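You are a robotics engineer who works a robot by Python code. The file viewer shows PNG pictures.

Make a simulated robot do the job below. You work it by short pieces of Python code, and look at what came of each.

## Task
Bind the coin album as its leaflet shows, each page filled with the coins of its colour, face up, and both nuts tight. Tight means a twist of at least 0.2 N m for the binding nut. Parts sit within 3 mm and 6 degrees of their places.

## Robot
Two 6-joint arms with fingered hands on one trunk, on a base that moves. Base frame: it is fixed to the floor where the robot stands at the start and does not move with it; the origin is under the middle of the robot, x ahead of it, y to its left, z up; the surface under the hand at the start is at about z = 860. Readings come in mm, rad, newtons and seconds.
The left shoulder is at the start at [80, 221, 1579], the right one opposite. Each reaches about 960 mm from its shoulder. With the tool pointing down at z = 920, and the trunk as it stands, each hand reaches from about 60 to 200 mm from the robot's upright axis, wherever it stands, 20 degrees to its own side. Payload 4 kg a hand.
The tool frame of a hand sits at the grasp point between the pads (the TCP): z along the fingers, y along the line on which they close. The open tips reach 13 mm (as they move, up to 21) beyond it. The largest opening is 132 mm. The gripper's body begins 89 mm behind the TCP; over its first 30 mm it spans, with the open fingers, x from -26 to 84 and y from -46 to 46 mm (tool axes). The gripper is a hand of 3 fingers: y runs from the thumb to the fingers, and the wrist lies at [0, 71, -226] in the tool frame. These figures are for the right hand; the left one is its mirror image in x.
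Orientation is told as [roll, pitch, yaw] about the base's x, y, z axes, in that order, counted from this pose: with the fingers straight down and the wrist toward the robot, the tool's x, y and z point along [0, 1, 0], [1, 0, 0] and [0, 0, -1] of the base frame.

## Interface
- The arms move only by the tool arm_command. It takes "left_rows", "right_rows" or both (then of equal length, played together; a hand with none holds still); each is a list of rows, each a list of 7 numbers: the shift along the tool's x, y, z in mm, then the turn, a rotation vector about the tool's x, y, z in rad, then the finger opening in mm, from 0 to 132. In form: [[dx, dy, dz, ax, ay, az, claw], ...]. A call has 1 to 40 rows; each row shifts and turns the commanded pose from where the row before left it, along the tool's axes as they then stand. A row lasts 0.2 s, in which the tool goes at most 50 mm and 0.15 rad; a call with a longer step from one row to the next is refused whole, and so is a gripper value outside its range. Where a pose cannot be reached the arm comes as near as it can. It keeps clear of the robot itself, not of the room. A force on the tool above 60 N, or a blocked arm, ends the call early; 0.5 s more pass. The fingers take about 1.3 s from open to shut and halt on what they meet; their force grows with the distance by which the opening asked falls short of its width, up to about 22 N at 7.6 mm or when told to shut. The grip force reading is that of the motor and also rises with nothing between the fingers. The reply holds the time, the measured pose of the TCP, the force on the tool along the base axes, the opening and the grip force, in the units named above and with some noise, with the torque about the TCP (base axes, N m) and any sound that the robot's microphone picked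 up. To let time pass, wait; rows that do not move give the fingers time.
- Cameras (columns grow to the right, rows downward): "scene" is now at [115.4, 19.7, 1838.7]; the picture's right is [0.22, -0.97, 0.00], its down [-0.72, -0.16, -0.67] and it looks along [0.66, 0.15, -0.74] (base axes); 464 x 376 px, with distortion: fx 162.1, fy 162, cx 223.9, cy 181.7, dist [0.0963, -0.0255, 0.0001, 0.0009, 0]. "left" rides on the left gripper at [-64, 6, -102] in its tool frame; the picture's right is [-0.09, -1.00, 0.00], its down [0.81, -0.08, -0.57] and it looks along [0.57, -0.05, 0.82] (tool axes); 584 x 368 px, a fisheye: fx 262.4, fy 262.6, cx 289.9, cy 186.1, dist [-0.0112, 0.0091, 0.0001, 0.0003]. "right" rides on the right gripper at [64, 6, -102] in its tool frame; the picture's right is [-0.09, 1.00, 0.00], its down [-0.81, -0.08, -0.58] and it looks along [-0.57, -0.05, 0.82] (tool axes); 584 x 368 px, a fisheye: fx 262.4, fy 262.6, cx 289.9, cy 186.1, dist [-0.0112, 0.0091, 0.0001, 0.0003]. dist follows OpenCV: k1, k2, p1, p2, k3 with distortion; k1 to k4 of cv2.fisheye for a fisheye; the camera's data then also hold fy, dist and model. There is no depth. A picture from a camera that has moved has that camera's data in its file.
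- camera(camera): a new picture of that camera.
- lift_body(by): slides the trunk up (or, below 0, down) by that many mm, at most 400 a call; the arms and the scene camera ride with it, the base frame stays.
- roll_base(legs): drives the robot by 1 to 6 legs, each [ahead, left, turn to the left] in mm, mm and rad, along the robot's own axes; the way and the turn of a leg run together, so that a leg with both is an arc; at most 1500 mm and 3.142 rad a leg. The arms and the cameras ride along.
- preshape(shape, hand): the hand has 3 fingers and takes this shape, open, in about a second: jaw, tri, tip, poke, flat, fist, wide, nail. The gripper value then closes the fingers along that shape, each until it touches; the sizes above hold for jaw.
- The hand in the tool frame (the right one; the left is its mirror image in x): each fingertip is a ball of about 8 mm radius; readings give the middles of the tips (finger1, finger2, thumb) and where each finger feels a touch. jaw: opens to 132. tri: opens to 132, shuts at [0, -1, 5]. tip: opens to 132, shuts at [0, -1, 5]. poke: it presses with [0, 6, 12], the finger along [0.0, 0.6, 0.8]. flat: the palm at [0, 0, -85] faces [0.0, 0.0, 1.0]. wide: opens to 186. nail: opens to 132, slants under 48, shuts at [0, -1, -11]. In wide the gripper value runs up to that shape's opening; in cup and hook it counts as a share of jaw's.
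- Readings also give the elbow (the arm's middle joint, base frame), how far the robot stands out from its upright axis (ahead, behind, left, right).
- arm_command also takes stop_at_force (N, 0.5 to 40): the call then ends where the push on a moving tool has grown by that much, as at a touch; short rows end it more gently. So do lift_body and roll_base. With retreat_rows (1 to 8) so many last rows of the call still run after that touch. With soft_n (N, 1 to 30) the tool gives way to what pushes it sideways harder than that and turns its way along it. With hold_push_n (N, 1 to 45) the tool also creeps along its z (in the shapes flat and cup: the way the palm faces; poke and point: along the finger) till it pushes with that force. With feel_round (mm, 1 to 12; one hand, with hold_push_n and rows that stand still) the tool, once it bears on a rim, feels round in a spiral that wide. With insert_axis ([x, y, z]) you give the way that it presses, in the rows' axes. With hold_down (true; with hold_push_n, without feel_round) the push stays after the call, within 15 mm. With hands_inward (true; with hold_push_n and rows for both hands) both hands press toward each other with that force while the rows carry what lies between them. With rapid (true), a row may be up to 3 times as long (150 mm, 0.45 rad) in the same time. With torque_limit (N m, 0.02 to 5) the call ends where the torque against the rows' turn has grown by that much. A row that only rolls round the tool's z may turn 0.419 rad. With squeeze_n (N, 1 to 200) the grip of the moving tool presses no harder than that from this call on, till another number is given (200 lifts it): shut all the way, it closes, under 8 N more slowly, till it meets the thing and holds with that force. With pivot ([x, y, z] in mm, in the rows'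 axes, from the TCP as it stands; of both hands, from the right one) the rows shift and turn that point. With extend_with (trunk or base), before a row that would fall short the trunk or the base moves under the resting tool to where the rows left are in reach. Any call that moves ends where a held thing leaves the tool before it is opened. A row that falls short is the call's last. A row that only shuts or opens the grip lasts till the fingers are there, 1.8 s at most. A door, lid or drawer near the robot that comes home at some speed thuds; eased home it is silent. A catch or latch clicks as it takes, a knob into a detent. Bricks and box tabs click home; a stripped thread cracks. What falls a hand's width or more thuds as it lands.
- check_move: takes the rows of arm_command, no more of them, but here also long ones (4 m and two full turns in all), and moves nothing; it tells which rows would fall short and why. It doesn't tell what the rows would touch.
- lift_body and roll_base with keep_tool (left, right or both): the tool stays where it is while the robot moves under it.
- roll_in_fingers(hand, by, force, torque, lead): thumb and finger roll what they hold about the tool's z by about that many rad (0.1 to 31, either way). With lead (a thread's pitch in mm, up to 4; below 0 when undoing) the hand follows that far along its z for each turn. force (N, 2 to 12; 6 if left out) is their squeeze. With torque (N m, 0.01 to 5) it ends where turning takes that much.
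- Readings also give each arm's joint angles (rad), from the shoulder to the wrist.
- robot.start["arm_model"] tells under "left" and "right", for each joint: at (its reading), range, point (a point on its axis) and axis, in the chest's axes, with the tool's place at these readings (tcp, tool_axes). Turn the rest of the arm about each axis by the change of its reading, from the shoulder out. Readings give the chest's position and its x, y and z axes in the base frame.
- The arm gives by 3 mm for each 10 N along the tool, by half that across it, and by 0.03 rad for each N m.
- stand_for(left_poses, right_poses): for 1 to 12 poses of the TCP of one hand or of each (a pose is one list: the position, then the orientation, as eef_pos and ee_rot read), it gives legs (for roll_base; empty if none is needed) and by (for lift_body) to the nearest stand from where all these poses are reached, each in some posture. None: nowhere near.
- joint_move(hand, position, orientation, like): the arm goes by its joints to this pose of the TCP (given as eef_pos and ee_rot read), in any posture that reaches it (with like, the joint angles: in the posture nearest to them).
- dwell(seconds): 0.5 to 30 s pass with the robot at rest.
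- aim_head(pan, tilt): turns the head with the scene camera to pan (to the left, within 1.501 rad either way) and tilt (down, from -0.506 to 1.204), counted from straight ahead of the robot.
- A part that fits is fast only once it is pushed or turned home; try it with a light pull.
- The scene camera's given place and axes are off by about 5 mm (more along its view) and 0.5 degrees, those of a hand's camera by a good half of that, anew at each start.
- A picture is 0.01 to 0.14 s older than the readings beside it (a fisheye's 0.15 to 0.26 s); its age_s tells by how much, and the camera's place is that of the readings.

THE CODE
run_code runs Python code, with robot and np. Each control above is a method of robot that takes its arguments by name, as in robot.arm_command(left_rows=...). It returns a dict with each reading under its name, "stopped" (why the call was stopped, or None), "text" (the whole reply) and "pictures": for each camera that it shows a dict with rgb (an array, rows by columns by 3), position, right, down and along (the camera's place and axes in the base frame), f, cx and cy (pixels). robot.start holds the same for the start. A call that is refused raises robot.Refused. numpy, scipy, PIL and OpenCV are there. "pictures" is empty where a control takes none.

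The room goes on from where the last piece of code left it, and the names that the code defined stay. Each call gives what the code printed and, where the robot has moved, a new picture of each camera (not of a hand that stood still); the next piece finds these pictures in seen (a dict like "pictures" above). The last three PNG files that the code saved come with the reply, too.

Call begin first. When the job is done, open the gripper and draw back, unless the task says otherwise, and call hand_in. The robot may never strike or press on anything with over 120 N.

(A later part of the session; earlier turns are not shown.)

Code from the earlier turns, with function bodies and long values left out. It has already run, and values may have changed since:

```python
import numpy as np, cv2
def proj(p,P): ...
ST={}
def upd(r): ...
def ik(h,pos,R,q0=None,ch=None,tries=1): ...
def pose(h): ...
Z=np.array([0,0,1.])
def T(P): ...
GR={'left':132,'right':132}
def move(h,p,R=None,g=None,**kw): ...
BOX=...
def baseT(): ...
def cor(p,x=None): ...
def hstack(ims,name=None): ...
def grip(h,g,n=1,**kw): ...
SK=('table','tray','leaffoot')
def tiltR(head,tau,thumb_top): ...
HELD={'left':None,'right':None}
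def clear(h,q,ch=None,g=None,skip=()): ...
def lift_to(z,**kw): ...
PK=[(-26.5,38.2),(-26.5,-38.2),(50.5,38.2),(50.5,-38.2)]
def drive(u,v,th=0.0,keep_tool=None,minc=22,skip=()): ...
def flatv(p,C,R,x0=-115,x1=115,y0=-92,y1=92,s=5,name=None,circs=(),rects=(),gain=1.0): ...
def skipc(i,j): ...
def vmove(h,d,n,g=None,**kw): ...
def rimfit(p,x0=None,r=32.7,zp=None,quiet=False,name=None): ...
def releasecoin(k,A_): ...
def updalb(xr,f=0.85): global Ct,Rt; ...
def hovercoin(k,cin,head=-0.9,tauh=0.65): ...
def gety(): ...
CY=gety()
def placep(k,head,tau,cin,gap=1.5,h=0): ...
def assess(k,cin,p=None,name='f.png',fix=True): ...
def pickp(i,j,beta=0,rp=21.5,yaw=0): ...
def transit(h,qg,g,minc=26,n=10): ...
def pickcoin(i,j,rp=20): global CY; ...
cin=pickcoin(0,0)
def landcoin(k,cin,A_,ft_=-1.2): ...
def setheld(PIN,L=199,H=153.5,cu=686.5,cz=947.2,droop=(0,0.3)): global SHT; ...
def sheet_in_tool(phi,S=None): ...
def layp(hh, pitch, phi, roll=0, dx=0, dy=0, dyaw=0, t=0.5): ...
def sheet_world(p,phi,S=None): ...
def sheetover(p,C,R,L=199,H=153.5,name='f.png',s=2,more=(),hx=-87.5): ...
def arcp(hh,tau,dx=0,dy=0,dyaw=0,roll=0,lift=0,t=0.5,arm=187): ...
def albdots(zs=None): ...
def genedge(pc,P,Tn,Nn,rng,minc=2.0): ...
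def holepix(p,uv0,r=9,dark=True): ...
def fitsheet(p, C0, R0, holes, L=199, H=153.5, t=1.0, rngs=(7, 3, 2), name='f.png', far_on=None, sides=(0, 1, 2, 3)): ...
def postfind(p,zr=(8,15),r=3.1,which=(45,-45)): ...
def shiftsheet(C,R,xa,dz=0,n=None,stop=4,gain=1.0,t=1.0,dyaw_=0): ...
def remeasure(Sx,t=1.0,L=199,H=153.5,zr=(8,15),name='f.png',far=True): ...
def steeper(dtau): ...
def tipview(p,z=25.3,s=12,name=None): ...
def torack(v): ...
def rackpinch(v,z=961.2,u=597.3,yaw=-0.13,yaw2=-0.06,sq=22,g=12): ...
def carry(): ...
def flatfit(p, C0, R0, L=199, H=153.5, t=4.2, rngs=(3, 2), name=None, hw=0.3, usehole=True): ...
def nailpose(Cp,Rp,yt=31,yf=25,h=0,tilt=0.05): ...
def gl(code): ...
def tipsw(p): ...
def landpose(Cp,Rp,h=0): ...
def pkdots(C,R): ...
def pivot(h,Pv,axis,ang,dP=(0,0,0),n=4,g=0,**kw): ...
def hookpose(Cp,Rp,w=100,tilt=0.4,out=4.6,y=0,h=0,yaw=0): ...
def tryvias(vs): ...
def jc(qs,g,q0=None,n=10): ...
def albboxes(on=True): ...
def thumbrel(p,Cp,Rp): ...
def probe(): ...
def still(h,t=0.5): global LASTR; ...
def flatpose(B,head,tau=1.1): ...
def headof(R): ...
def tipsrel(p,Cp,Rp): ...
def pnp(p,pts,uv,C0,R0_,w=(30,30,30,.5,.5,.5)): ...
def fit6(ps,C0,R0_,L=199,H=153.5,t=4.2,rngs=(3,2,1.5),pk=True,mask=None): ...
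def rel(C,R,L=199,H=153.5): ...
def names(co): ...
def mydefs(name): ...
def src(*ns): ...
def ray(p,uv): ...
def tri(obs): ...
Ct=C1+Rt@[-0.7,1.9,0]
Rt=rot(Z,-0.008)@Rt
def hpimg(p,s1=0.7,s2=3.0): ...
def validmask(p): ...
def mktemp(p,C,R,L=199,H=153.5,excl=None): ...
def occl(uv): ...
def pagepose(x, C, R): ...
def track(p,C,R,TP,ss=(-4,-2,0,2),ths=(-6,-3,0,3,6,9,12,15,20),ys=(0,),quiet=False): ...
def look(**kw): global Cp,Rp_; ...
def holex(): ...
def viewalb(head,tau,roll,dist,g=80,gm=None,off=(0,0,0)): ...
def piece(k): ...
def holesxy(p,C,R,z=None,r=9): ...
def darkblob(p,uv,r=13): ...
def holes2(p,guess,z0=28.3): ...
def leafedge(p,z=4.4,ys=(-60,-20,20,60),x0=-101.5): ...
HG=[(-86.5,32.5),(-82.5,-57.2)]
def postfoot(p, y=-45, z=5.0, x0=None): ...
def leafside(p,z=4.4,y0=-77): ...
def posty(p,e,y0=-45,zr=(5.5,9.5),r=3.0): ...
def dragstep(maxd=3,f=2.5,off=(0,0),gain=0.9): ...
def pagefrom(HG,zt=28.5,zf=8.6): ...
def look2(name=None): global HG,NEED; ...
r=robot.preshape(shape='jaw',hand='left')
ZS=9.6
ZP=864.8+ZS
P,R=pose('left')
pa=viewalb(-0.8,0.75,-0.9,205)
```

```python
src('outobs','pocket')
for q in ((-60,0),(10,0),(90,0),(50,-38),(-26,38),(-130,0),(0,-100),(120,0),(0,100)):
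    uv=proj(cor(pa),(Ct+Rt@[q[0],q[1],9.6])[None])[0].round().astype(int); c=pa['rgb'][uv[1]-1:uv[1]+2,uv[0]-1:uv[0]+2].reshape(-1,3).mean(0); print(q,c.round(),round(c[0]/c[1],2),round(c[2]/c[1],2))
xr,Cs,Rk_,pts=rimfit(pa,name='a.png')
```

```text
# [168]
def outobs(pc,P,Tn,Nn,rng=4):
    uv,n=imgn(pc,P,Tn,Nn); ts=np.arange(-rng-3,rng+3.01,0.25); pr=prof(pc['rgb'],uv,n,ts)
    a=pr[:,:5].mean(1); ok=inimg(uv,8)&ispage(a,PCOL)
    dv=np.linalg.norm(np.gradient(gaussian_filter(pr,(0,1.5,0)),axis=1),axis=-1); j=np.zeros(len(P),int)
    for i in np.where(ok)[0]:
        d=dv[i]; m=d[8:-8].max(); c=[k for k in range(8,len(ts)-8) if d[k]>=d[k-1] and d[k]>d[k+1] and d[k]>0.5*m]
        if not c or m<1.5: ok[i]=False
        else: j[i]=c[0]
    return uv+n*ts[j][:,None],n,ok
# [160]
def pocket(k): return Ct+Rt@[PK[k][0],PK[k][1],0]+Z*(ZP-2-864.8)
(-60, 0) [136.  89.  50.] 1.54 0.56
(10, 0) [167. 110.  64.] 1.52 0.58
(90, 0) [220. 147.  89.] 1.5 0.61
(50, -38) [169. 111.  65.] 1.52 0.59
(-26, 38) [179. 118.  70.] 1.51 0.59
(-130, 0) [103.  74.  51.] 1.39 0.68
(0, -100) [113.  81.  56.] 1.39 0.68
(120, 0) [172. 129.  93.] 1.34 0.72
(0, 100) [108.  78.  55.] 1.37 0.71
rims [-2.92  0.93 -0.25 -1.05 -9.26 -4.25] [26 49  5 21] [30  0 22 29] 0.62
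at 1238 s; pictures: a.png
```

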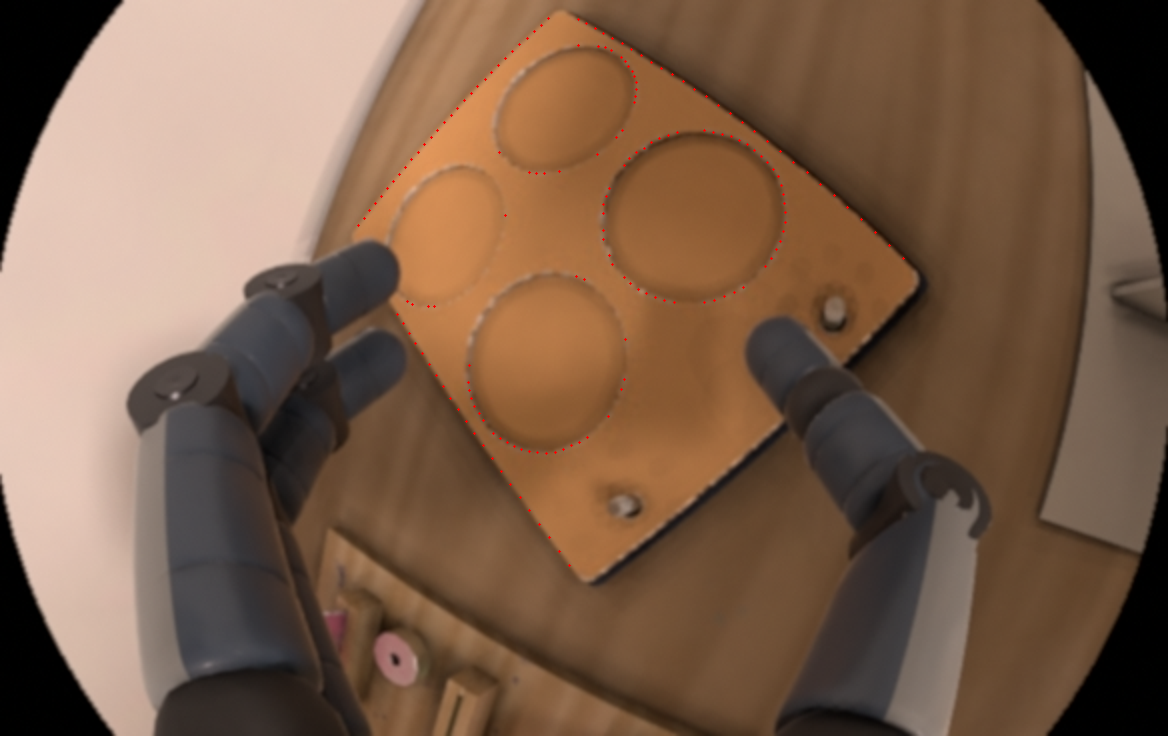

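```python
def ispage(c,col):
    r,g,b=c[...,0]+1.,c[...,1]+1.,c[...,2]+1.
    if col=='g': return (g>r*1.05)&(g>b*1.2)
    if col=='o': return (r>g*1.42)&(b<g*0.66)
    if col=='p': return (r>g*1.3)&(b>g*0.9)
def ratio(c,col):
    r,g,b=c[...,0]+1.,c[...,1]+1.,c[...,2]+1.
    return r/g if col=='g' else ((b+g)/r if col=='o' else g/r)
xr,Cs,Rk_,pts=rimfit(pa,name='a.png'); updalb(xr,1.0); albboxes(); BOX['alb']=([630,-660,860],[915,-390,878])
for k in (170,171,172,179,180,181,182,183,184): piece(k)
print(SK,[k for k in BOX])
```

```text
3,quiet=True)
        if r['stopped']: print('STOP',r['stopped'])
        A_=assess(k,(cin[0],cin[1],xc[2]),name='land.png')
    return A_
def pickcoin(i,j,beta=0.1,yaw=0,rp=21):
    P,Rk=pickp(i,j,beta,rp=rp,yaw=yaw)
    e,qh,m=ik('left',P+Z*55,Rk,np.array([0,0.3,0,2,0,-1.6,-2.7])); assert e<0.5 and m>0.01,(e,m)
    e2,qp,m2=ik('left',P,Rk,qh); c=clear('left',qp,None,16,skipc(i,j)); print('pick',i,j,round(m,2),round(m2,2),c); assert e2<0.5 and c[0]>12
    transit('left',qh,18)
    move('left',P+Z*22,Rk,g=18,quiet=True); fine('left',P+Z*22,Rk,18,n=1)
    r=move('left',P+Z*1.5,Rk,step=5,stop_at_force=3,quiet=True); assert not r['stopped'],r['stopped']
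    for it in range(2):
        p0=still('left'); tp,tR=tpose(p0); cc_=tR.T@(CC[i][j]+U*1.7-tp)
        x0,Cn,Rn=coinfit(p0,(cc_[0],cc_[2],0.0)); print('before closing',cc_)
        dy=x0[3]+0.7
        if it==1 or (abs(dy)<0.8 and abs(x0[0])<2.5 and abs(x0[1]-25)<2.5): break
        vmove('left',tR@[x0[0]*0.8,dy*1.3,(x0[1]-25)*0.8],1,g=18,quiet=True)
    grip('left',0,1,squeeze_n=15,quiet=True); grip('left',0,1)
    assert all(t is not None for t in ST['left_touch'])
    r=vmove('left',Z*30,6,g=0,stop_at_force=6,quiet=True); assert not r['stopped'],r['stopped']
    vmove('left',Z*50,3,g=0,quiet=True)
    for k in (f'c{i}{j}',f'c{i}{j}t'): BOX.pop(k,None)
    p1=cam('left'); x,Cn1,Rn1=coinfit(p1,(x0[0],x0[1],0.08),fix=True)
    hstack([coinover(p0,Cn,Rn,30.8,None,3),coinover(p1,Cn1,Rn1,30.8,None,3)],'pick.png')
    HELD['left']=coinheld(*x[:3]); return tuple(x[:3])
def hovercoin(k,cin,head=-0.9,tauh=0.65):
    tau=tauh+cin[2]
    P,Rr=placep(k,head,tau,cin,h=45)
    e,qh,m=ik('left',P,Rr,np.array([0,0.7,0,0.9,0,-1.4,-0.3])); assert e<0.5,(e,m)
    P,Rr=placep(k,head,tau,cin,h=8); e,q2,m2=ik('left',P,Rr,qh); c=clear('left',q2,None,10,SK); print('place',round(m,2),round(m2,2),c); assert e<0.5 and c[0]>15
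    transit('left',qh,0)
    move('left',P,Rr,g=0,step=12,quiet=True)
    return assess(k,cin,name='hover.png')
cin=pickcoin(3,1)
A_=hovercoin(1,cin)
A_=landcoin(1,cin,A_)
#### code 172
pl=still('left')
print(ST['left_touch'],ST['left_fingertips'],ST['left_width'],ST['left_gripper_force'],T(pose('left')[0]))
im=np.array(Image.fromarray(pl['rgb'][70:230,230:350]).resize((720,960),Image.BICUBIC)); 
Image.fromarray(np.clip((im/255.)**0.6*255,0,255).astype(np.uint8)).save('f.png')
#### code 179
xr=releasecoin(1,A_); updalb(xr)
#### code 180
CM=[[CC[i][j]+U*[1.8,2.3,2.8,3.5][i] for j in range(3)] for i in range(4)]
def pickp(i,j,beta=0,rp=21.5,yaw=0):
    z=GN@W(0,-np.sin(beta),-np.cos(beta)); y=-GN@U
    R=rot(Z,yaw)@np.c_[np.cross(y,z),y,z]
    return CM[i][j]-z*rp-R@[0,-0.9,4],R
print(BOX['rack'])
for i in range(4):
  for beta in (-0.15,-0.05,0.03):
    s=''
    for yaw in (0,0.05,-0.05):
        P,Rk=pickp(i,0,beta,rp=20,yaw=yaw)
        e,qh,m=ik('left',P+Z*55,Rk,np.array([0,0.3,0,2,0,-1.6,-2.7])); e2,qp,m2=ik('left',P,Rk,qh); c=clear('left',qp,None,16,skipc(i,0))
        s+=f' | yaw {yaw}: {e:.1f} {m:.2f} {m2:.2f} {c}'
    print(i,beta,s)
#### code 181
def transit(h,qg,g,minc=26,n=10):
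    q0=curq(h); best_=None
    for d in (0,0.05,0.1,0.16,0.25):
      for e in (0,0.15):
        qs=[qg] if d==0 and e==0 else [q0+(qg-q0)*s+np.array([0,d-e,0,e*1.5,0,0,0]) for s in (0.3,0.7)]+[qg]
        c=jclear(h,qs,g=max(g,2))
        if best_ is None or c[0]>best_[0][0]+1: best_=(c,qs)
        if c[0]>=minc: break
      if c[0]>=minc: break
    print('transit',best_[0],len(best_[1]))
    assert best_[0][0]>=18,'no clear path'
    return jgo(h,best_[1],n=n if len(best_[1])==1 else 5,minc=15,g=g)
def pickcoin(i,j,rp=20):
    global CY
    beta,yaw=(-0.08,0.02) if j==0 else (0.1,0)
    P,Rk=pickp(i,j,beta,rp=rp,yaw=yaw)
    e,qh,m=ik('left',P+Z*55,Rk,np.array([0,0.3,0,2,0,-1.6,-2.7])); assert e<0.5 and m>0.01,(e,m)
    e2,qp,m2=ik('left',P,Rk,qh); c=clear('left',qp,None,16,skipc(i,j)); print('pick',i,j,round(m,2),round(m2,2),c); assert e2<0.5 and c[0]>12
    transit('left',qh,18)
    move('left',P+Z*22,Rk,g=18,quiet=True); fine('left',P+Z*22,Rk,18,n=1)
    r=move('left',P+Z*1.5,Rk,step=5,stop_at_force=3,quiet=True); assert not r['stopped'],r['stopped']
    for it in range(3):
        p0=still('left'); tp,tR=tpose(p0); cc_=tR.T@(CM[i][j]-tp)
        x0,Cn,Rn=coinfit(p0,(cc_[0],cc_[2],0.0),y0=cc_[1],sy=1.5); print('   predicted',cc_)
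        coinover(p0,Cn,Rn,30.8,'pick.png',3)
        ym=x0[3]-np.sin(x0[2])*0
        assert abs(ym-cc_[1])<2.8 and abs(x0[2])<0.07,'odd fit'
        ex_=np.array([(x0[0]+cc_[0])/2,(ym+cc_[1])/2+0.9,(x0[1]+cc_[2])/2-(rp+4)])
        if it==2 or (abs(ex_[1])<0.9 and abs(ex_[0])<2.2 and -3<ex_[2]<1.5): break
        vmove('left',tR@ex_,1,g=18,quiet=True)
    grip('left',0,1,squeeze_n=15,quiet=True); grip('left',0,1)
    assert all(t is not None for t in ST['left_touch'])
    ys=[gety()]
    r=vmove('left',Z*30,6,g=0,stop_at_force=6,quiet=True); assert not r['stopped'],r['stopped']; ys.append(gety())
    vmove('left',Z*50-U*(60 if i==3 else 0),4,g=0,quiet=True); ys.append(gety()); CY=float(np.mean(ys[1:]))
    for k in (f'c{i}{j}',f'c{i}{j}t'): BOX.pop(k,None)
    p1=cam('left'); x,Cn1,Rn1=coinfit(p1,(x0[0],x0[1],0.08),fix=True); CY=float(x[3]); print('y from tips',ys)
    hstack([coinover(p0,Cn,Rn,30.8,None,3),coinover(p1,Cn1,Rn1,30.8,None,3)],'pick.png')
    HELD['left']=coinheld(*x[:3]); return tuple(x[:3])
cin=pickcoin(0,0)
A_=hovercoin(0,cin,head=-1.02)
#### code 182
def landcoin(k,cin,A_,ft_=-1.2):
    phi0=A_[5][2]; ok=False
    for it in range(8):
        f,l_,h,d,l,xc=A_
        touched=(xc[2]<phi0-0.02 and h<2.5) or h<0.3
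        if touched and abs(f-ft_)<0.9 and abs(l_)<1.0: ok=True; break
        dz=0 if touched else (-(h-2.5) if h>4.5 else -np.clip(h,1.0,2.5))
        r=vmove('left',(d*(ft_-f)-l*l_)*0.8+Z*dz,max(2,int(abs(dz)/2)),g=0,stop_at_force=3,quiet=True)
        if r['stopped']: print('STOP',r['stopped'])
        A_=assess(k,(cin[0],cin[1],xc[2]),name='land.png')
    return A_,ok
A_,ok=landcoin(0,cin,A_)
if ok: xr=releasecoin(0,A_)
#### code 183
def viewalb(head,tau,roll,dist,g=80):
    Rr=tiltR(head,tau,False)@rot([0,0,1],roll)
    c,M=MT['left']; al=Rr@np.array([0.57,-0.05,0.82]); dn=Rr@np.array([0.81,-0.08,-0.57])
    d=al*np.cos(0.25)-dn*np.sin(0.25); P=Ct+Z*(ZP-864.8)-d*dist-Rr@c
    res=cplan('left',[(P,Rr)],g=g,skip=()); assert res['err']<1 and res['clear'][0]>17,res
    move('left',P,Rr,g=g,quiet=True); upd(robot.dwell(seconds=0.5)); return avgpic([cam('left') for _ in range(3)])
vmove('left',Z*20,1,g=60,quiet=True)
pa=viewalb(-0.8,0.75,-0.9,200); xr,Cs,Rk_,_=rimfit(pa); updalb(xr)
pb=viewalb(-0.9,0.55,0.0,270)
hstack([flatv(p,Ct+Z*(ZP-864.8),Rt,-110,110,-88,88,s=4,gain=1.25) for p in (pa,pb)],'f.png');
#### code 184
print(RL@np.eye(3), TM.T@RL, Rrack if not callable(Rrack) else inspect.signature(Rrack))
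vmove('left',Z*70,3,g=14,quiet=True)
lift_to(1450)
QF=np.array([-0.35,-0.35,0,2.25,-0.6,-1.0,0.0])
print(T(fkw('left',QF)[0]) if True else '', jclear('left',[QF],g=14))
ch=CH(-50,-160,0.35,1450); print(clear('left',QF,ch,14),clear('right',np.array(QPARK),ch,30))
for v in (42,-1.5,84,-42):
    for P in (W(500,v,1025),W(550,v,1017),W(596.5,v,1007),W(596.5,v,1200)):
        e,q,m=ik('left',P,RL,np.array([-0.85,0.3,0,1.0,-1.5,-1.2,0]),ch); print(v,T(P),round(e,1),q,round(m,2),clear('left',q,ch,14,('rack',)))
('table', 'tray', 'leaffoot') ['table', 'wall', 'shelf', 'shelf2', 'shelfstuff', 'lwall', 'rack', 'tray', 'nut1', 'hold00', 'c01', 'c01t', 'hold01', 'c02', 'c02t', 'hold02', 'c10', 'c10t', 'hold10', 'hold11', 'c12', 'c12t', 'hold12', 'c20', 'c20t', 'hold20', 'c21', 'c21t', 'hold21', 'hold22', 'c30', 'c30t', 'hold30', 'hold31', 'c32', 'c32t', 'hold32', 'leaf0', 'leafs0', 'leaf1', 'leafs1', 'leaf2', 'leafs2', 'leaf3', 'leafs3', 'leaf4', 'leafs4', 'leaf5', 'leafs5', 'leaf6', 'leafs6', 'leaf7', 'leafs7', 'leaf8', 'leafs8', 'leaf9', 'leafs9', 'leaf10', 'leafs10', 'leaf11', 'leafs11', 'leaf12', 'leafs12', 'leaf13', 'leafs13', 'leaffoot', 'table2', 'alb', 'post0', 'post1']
at 1238 s; pictures: a.png
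```

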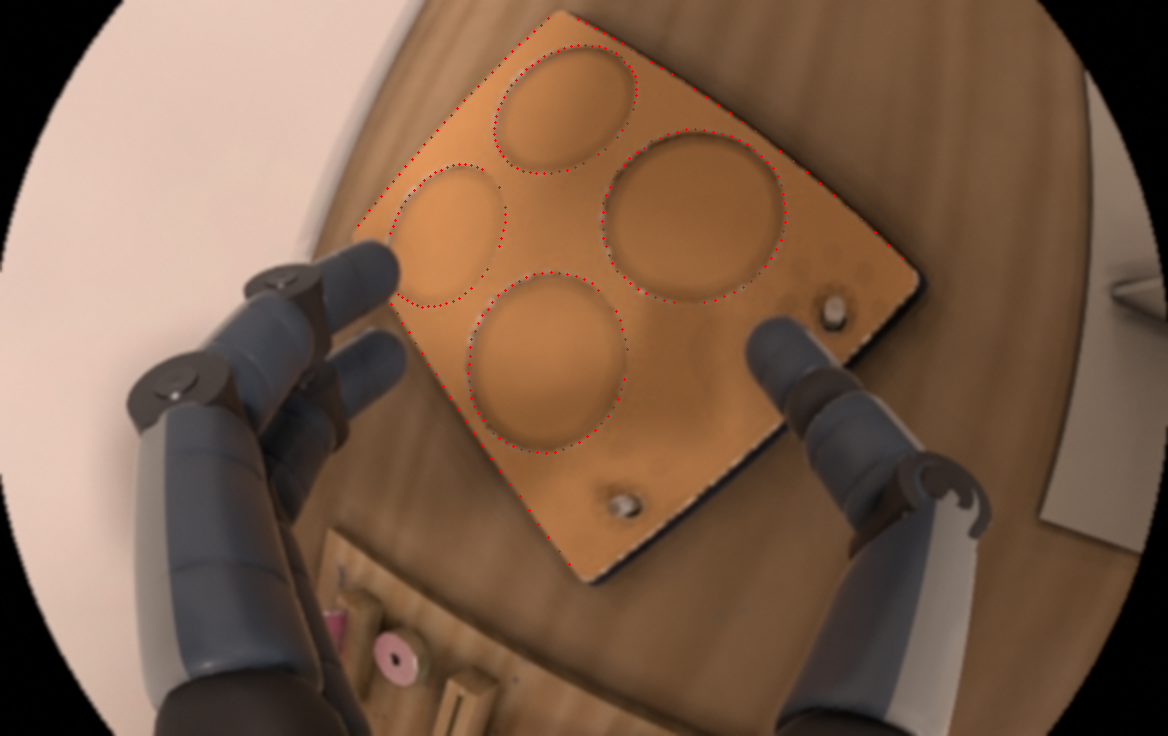

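```python
print(T(Ct),cin,CY)
HELD['left']=None
def chk(k,head,tauh=0.65,cin_=(0,24,0.1)):
    tau=tauh+cin_[2]; P,Rr=placep(k,head,tau,cin_,h=45); e,qh,m=ik('left',P,Rr,np.array([0,0.7,0,0.9,0,-1.4,-0.3]))
    P,Rr=placep(k,head,tau,cin_,h=0); e2,q2,m2=ik('left',P,Rr,qh)
    return round(e,1),round(m2,2),clear('left',q2,None,10,SK),clear('left',q2,None,10,SK+('alb','post0','post1'))
for k in range(4):
    for head in (-0.8,-0.9,-1.02): print(k,head,chk(k,head))
for i,j in ((0,2),(1,0),(2,1),(3,0),(0,1),(1,2),(2,0),(3,2)):
    beta,yaw=(-0.08,0.02) if j==0 else (0.1,0)
    P,Rk=pickp(i,j,beta,rp=20,yaw=yaw); e,qh,m=ik('left',P+Z*55,Rk,np.array([0,0.3,0,2,0,-1.6,-2.7])); e2,qp,m2=ik('left',P,Rk,qh)
    print(i,j,round(e,1),round(m,2),round(e2,1),round(m2,2),clear('left',qp,None,16,skipc(i,j)))
```

```text
[ 768.19 -520.99  864.8 ] (np.float64(-0.2209999708679301), np.float64(23.64046062964694), np.float64(0.08461776751688654)) 0.0734287722318098
0 -0.8 (np.float64(0.0), np.float64(0.4), (6.2, 'post0', 8), (33.2, 'c12t', 19))
0 -0.9 (np.float64(0.0), np.float64(0.4), (9.4, 'post0', 5), (28.7, 'c12t', 19))
0 -1.02 (np.float64(0.0), np.float64(0.4), (9.7, 'alb', 5), (28.6, 'c12t', 19))
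1 -0.8 (np.float64(0.0), np.float64(0.43), (9.7, 'alb', 5), (45.2, 'leaf13', 13))
1 -0.9 (np.float64(0.0), np.float64(0.43), (9.7, 'alb', 5), (58.8, 'leafs5', 9))
1 -1.02 (np.float64(0.0), np.float64(0.43), (9.7, 'alb', 5), (70.9, 'leafs5', 9))
2 -0.8 (np.float64(0.0), np.float64(0.55), (9.7, 'alb', 5), (79.2, 'hold22', 19))
2 -0.9 (np.float64(0.0), np.float64(0.56), (9.7, 'alb', 5), (73.9, 'c32', 19))
2 -1.02 (np.float64(0.0), np.float64(0.56), (9.7, 'alb', 5), (62.1, 'c32', 19))
3 -0.8 (np.float64(0.0), np.float64(0.6), (9.7, 'alb', 5), (63.2, 'leaf13', 28))
3 -0.9 (np.float64(0.0), np.float64(0.6), (9.7, 'alb', 5), (75.1, 'leaf13', 28))
3 -1.02 (np.float64(0.0), np.float64(0.61), (9.7, 'alb', 5), (89.2, 'leaf13', 28))
0 2 0.0 0.37 0.0 0.51 (22.9, 'c12t', 5)
1 0 0.0 0.09 0.0 0.13 (22.4, 'c20t', 5)
2 1 0.0 0.21 0.0 0.24 (26.9, 'c20', 1)
3 0 0.0 0.05 0.0 0.09 (27.5, 'c20t', 4)
0 1 0.0 0.31 0.0 0.35 (30.9, 'c02', 0)
1 2 0.0 0.39 0.0 0.44 (25.7, 'c02t', 4)
2 0 0.0 0.06 0.0 0.1 (21.9, 'c30t', 5)
3 2 0.0 0.32 0.0 0.35 (32.7, 'hold31', 1)
at 1238 s; pictures: none, as the robot has not moved
```

```python
def albboxes(on=True):
    for k in ('alb','post0','post1'): BOX.pop(k,None)
    if on:
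        q=T(np.array([Ct+Rt@[a*104,b*81,0] for a in (-1,1) for b in (-1,1)])); BOX['alb']=([q[:,0].min(),q[:,1].min(),860],[q[:,0].max(),q[:,1].max(),ZP+0.5])
        for i,y in enumerate((45,-45)):
            c=T(Ct+Rt@[-86.5,y,0]); BOX[f'post{i}']=([c[0]-4,c[1]-4,860],[c[0]+4,c[1]+4,890.5])
albboxes()
vmove('left',Z*30,2,g=18,quiet=True)
cin=pickcoin(0,2)
A_=hovercoin(2,cin)
```

```text
pick 0 2 0.37 0.51 (22.9, 'c12t', 5)
transit (35.1, 'c02t', 2) 1
t=1246.0 left T=[ 614.6 -306.1  982.3] rpy=[0.1, -0.003, -3.13] F=[-0.7  0.2  0.5] w=16.5 gf=0.1 
coin [-3.52 25.82] 0.002 -0.3 ends 78.75 201.5 res [ 0.16 -0.55] 112
   predicted [-4.09 -1.38 26.55]
coin [ 0.31 24.72] 0.003 -0.96 ends 86.5 209.5 res [ 0.61 -0.99] 111
   predicted [ 0.49 -1.44 25.8 ]
t=1252.2 left T=[ 611.8 -305.4  928.1] rpy=[0.107, 0.001, -3.129] F=[-0.6 -0.  -0.2] w=0.0 gf=14.8  left_touch=[[-11.0, 1.5, 5.6], [11.8, 1.3, 5.0], [-0.6, -0.9, 3.2]]
coin [ 0.31 24.72] 0.086 -0.58 ends 87.5 211.0 res [-0.13 -2.27] 111
y from tips [np.float64(-0.6749999999999999), np.float64(-0.6749999999999999), np.float64(0.32500000000000007)]
place 0.43 0.53 (3.2, 'alb', 45)
Traceback (most recent call last):
  File "code292", line 10, in <module>
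    A_=hovercoin(2,cin)
  File "code171", line 50, in hovercoin
    P,Rr=placep(k,head,tau,cin,h=8); e,q2,m2=ik('left',P,Rr,qh); c=clear('left',q2,None,10,SK); print('place',round(m,2),round(m2,2),c); assert e<0.5 and c[0]>15
                                                                                                                                                ^^^^^^^^^^^^^^^^^
AssertionError
at 1255 s; pictures: scene, left, pick.png
```

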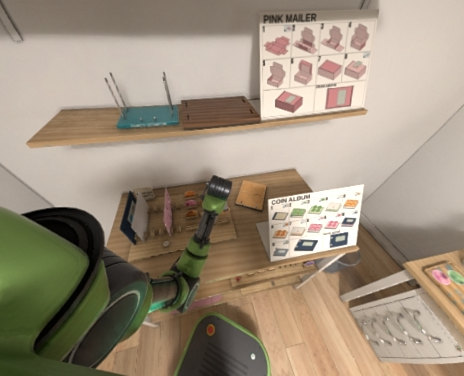

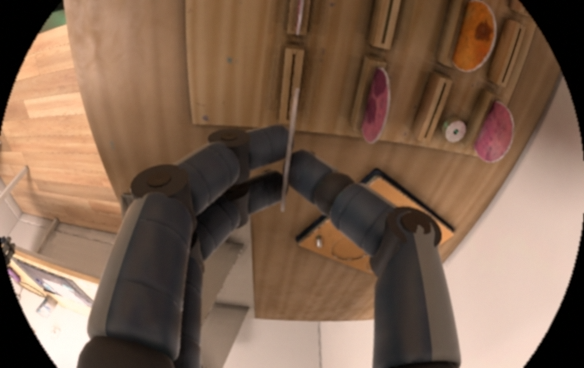

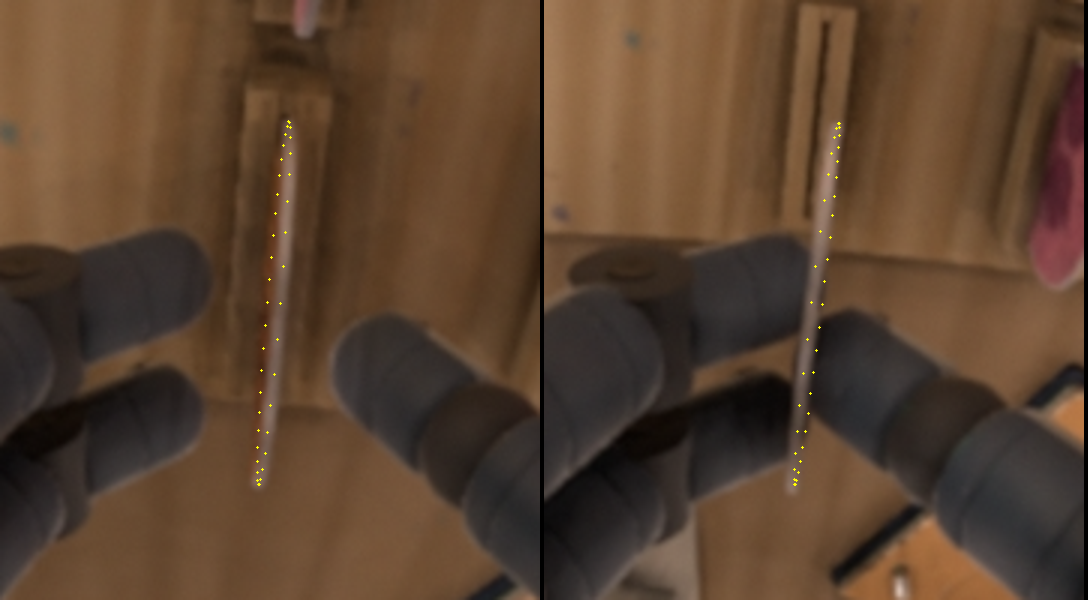

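```python
def hovercoin(k,cin,head=-0.9,tauh=0.65):
    tau=tauh+cin[2]
    P,Rr=placep(k,head,tau,cin,h=45)
    e,qh,m=ik('left',P,Rr,np.array([0,0.7,0,0.9,0,-1.4,-0.3])); assert e<0.5,(e,m)
    P,Rr=placep(k,head,tau,cin,h=8); e,q2,m2=ik('left',P,Rr,qh); c=clear('left',q2,None,10,SK+('alb',)); print('place',round(m,2),round(m2,2),c); assert e<0.5 and c[0]>12
    transit('left',qh,0)
    move('left',P,Rr,g=0,step=12,quiet=True)
    return assess(k,cin,name='hover.png')
A_=hovercoin(2,cin)
```

```text
place 0.43 0.53 (57.0, 'post0', 8)
transit (40.2, 'alb', 45) 1
t=1260.4 left T=[ 825.3 -504.2  955.9] rpy=[0.005, -0.921, -0.902] F=[-0.4  0.1  1. ] w=0.0 gf=14.6  left_touch=[[-11.1, 1.1, 4.5], [11.7, 0.6, 3.6], [0.6, -0.8, 4.2]]
fwd -4.3 left -1.1 h 9.6 tilt 0.73 phi 0.081 [ 1.54  1.59 -0.18  8.31] 90 [0.25, -0.26, 0.13]
at 1262 s; pictures: scene, left, hover.png
```

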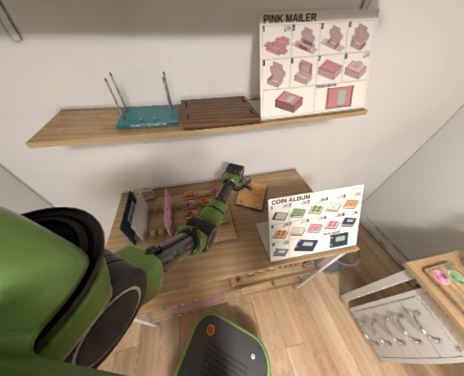

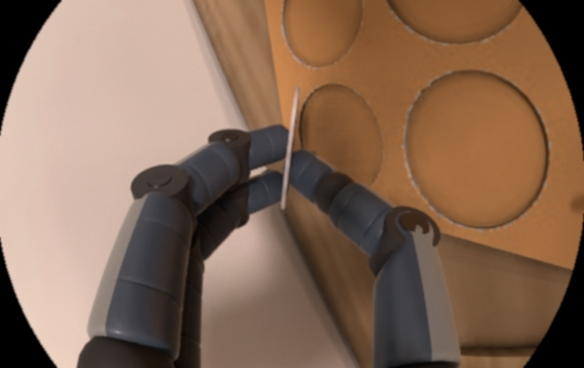

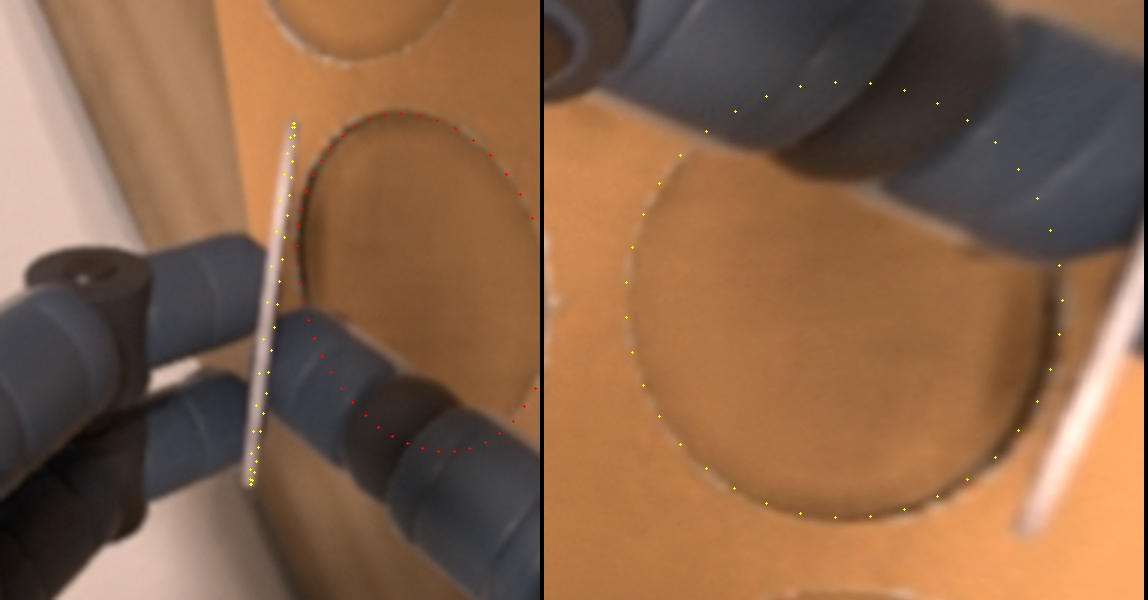

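```python
A_,ok=landcoin(2,cin,A_)
if ok: xr=releasecoin(2,A_)
```

```text
fwd -1.5 left -0.2 h 2.3 tilt 0.74 phi 0.090 [ 0.69  0.19 -0.08  7.64] 76 [0.16, -0.03, 0.26]
fwd -1.2 left -0.2 h 0.2 tilt 0.73 phi 0.082 [ 1.16  1.06 -0.1   6.9 ] 69 [0.14, -0.51, 0.04]
withdraw None [-0.1, 0.0, -0.5]
rims [ 2.36 -0.53 -0.02  4.51  0.39 -2.42] [57 18 33] [28  5 24  0] 0.99
at 1270 s; pictures: scene, left, land.png, done.png
```

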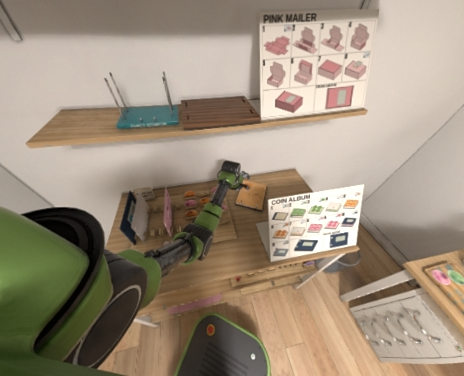

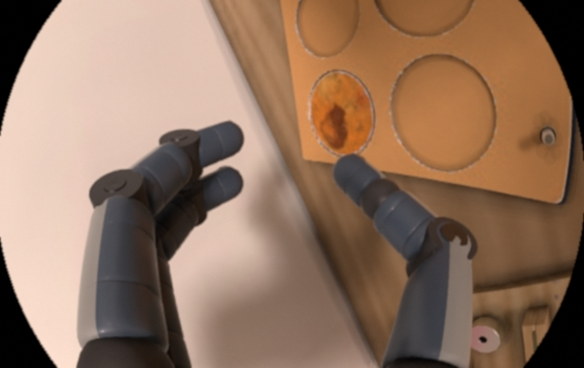

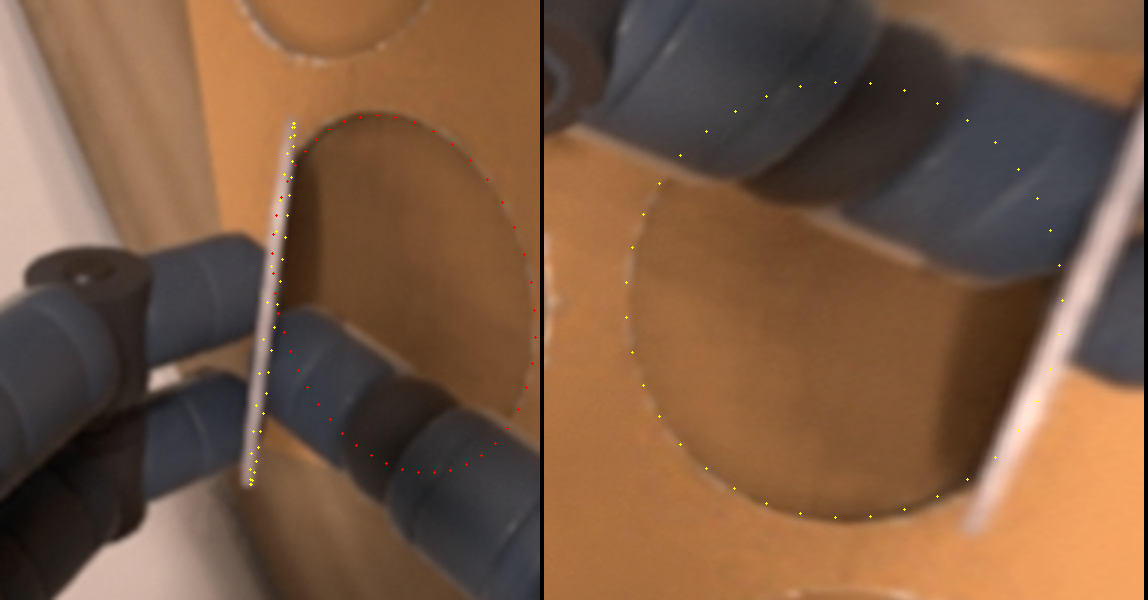

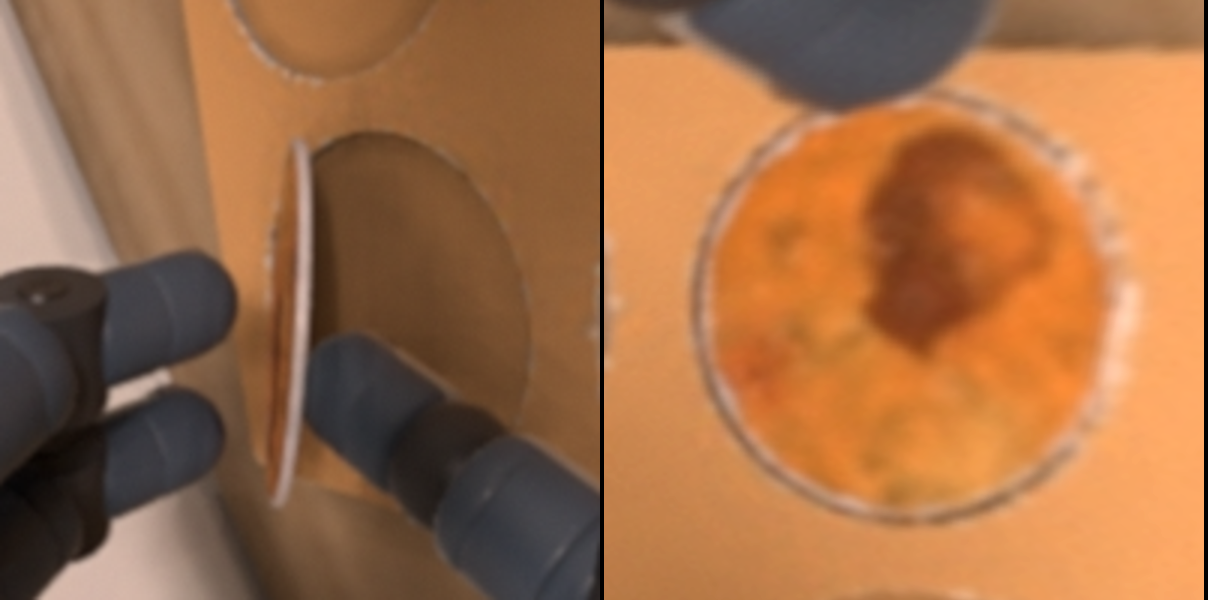

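```python
def docoin(i,j,k,head=-0.9):
    global cin,A_,xr
    cin=pickcoin(i,j); A_=hovercoin(k,cin,head)
    if abs(A_[0])>7 or abs(A_[1])>6 or not 4<A_[2]<13: print('odd hover'); return
    A_,ok=landcoin(k,cin,A_)
    if ok: xr=releasecoin(k,A_)
    else: print('NOT LANDED')
updalb(xr,0.5); albboxes()
docoin(2,1,3)
```

```text
album [ 769.09 -521.8   864.8 ] 1.063
pick 2 1 0.21 0.24 (26.8, 'c20', 1)
transit (32.2, 'c21t', 2) 1
t=1274.8 left T=[ 746.2 -228.8  980.4] rpy=[0.093, 0.0, -3.131] F=[-0.7  0.2 -0.5] w=17.1 gf=0.0 
coin [-1.25 27.16] -0.002 -0.57 ends 82.5 203.25 res [ 0.31 -0.43] 110
   predicted [-1.08  0.35 27.65]
coin [-0.55 23.26] -0.001 -0.59 ends 85.75 209.25 res [ 0.19 -0.33] 113
   predicted [-0.67 -0.76 23.7 ]
t=1281.4 left T=[ 747.4 -226.1  925.8] rpy=[0.104, 0.005, -3.133] F=[ 0.  -0.2 -0.1] w=0.0 gf=15.0  left_touch=[[-10.8, 1.1, 5.6], [12.4, 1.4, 4.8], [0.0, -0.1, 3.4]]
coin [-0.55 23.26] 0.094 -0.6 ends 86.25 209.5 res [ 0.24 -0.55] 112
y from tips [np.float64(0.35), np.float64(0.35), np.float64(0.12499999999999989)]
place 0.48 0.59 (62.9, 'post0', 18)
transit (40.2, 'alb', 45) 1
t=1289.0 left T=[ 790.7 -571.1  956.3] rpy=[0.005, -0.918, -0.905] F=[-0.3  0.1 -0.4] w=0.0 gf=15.0  left_touch=[[-10.7, 1.4, 5.0], [11.7, 0.6, 4.1], [0.1, 0.3, 4.3]]
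fwd -0.7 left -2.0 h 6.1 tilt 0.74 phi 0.092 [ 0.24  1.32 -0.87 -4.  ] 103 [-0.02, 0.05, -0.03]
fwd -0.9 left -0.5 h 3.4 tilt 0.74 phi 0.093 [ 1.06  0.67  0.43 -3.22] 94 [0.23, 0.43, 0.0]
fwd -1.2 left -0.5 h 0.8 tilt 0.74 phi 0.089 [ 0.17 -0.55 -0.25 -3.37] 90 [0.09, -0.16, 0.52]
fwd -1.6 left -0.5 h 0.2 tilt 0.73 phi 0.083 [ 0.27 -0.45 -1.03 -2.11] 87 [-0.19, 0.3, 0.06]
withdraw None [0.0, -0.7, -0.4]
rims [  1.13   1.08   0.19  -2.39 -12.5   -4.17] [17 58] [30 21 21 28] 0.65
at 1300 s; pictures: scene, left, hover.png, land.png, done.png
```

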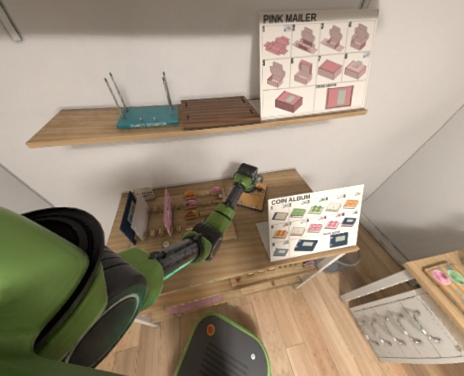

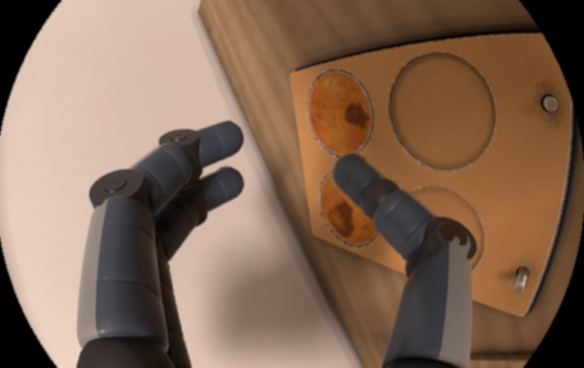

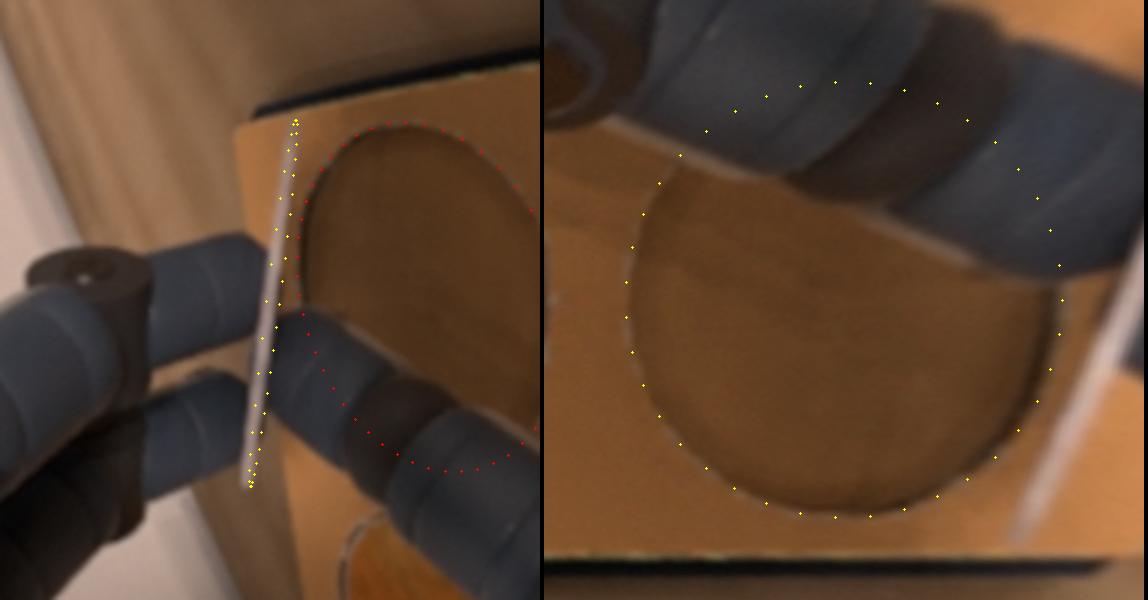

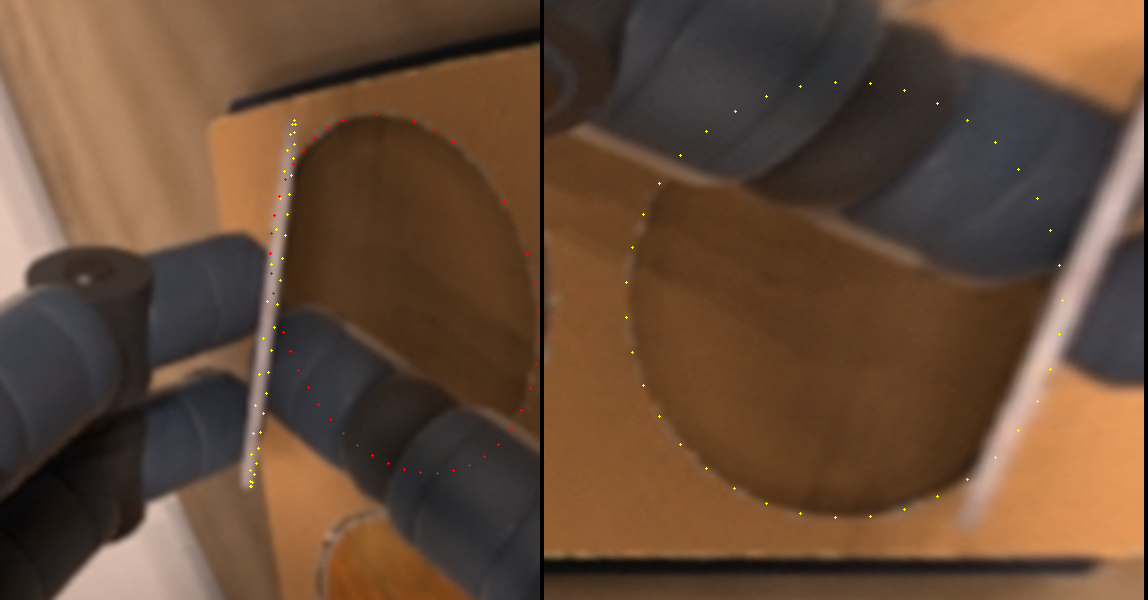

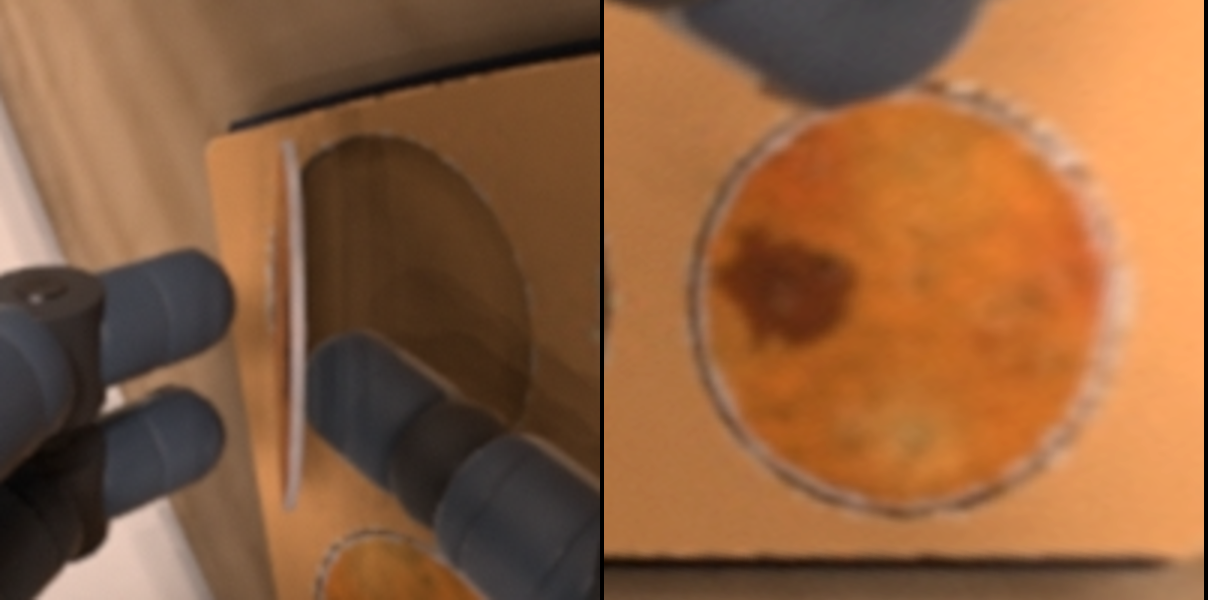

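```python
updalb(xr,0.5); albboxes()
docoin(1,0,1)
```

```text
album [ 769.85 -521.6   864.8 ] 1.063
pick 1 0 0.09 0.13 (22.3, 'c20t', 5)
transit (33.0, 'c10t', 1) 3
t=1306.3 left T=[ 676.4 -155.   981.5] rpy=[-0.072, 0.002, -3.101] F=[ 0.1  0.1 -0.5] w=18.7 gf=0.1 
coin [-4.   25.58] 0.031 -0.84 ends 78.25 200.75 res [ 0.05 -0.23] 113
   predicted [-3.7  -0.73 25.5 ]
coin [ 0.82 26.58] 0.029 -1.16 ends 87.5 205.75 res [-0.29  0.81] 110
   predicted [ 1.61 -1.78 25.34]
coin [ 0.2  24.99] 0.028 -0.46 ends 87.0 206.25 res [-0.4   1.23] 112
   predicted [ 1.34 -0.04 23.22]
t=1314.1 left T=[ 678.8 -152.2  924.7] rpy=[-0.075, -0.001, -3.111] F=[-0.5 -0.1 -0.2] w=0.8 gf=14.6  left_touch=[[-10.9, 0.9, 5.3], [11.9, 0.8, 4.3], [-0.3, -0.8, 3.6]]
coin [ 0.2  24.99] 0.121 -1.77 ends 88.5 212.75 res [-1.19 -4.01] 110
y from tips [np.float64(-0.7749999999999996), np.float64(-1.125), np.float64(-1.125)]
place 0.32 0.41 (21.8, 'post1', 5)
transit (28.4, 'c12t', 45) 3
t=1323.7 left T=[ 721.1 -535.4  957.9] rpy=[0.003, -0.917, -0.909] F=[-1.   0.3  0.6] w=0.7 gf=15.3  left_touch=[[-10.8, 0.2, 3.2], [12.2, 0.5, 3.2], [0.6, -1.1, 3.2]]
fwd -2.2 left 0.3 h 6.6 tilt 0.80 phi 0.154 [ 0.39 -0.22 -0.45 -6.8 ] 65 [0.53, -0.01, -0.43]
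fwd -1.3 left -0.4 h 3.2 tilt 0.80 phi 0.156 [-0.33 -0.35 -0.88 -6.11] 60 [-0.27, -0.12, 0.03]
fwd -1.6 left -0.4 h 1.4 tilt 0.80 phi 0.155 [ 0.7  -0.13 -0.32 -6.83] 59 [0.36, 0.18, -0.15]
fwd -1.2 left -0.5 h -0.1 tilt 0.80 phi 0.154 [-0.04 -1.02 -0.73 -7.2 ] 60 [-0.05, -0.05, 0.19]
withdraw None [0.2, 0.3, 0.3]
rims [-0.02 -1.05 -0.85 -3.67 -2.13 -2.09] [30] [30  0 24 30] 0.53
at 1335 s; pictures: scene, left, hover.png, land.png, done.png
```

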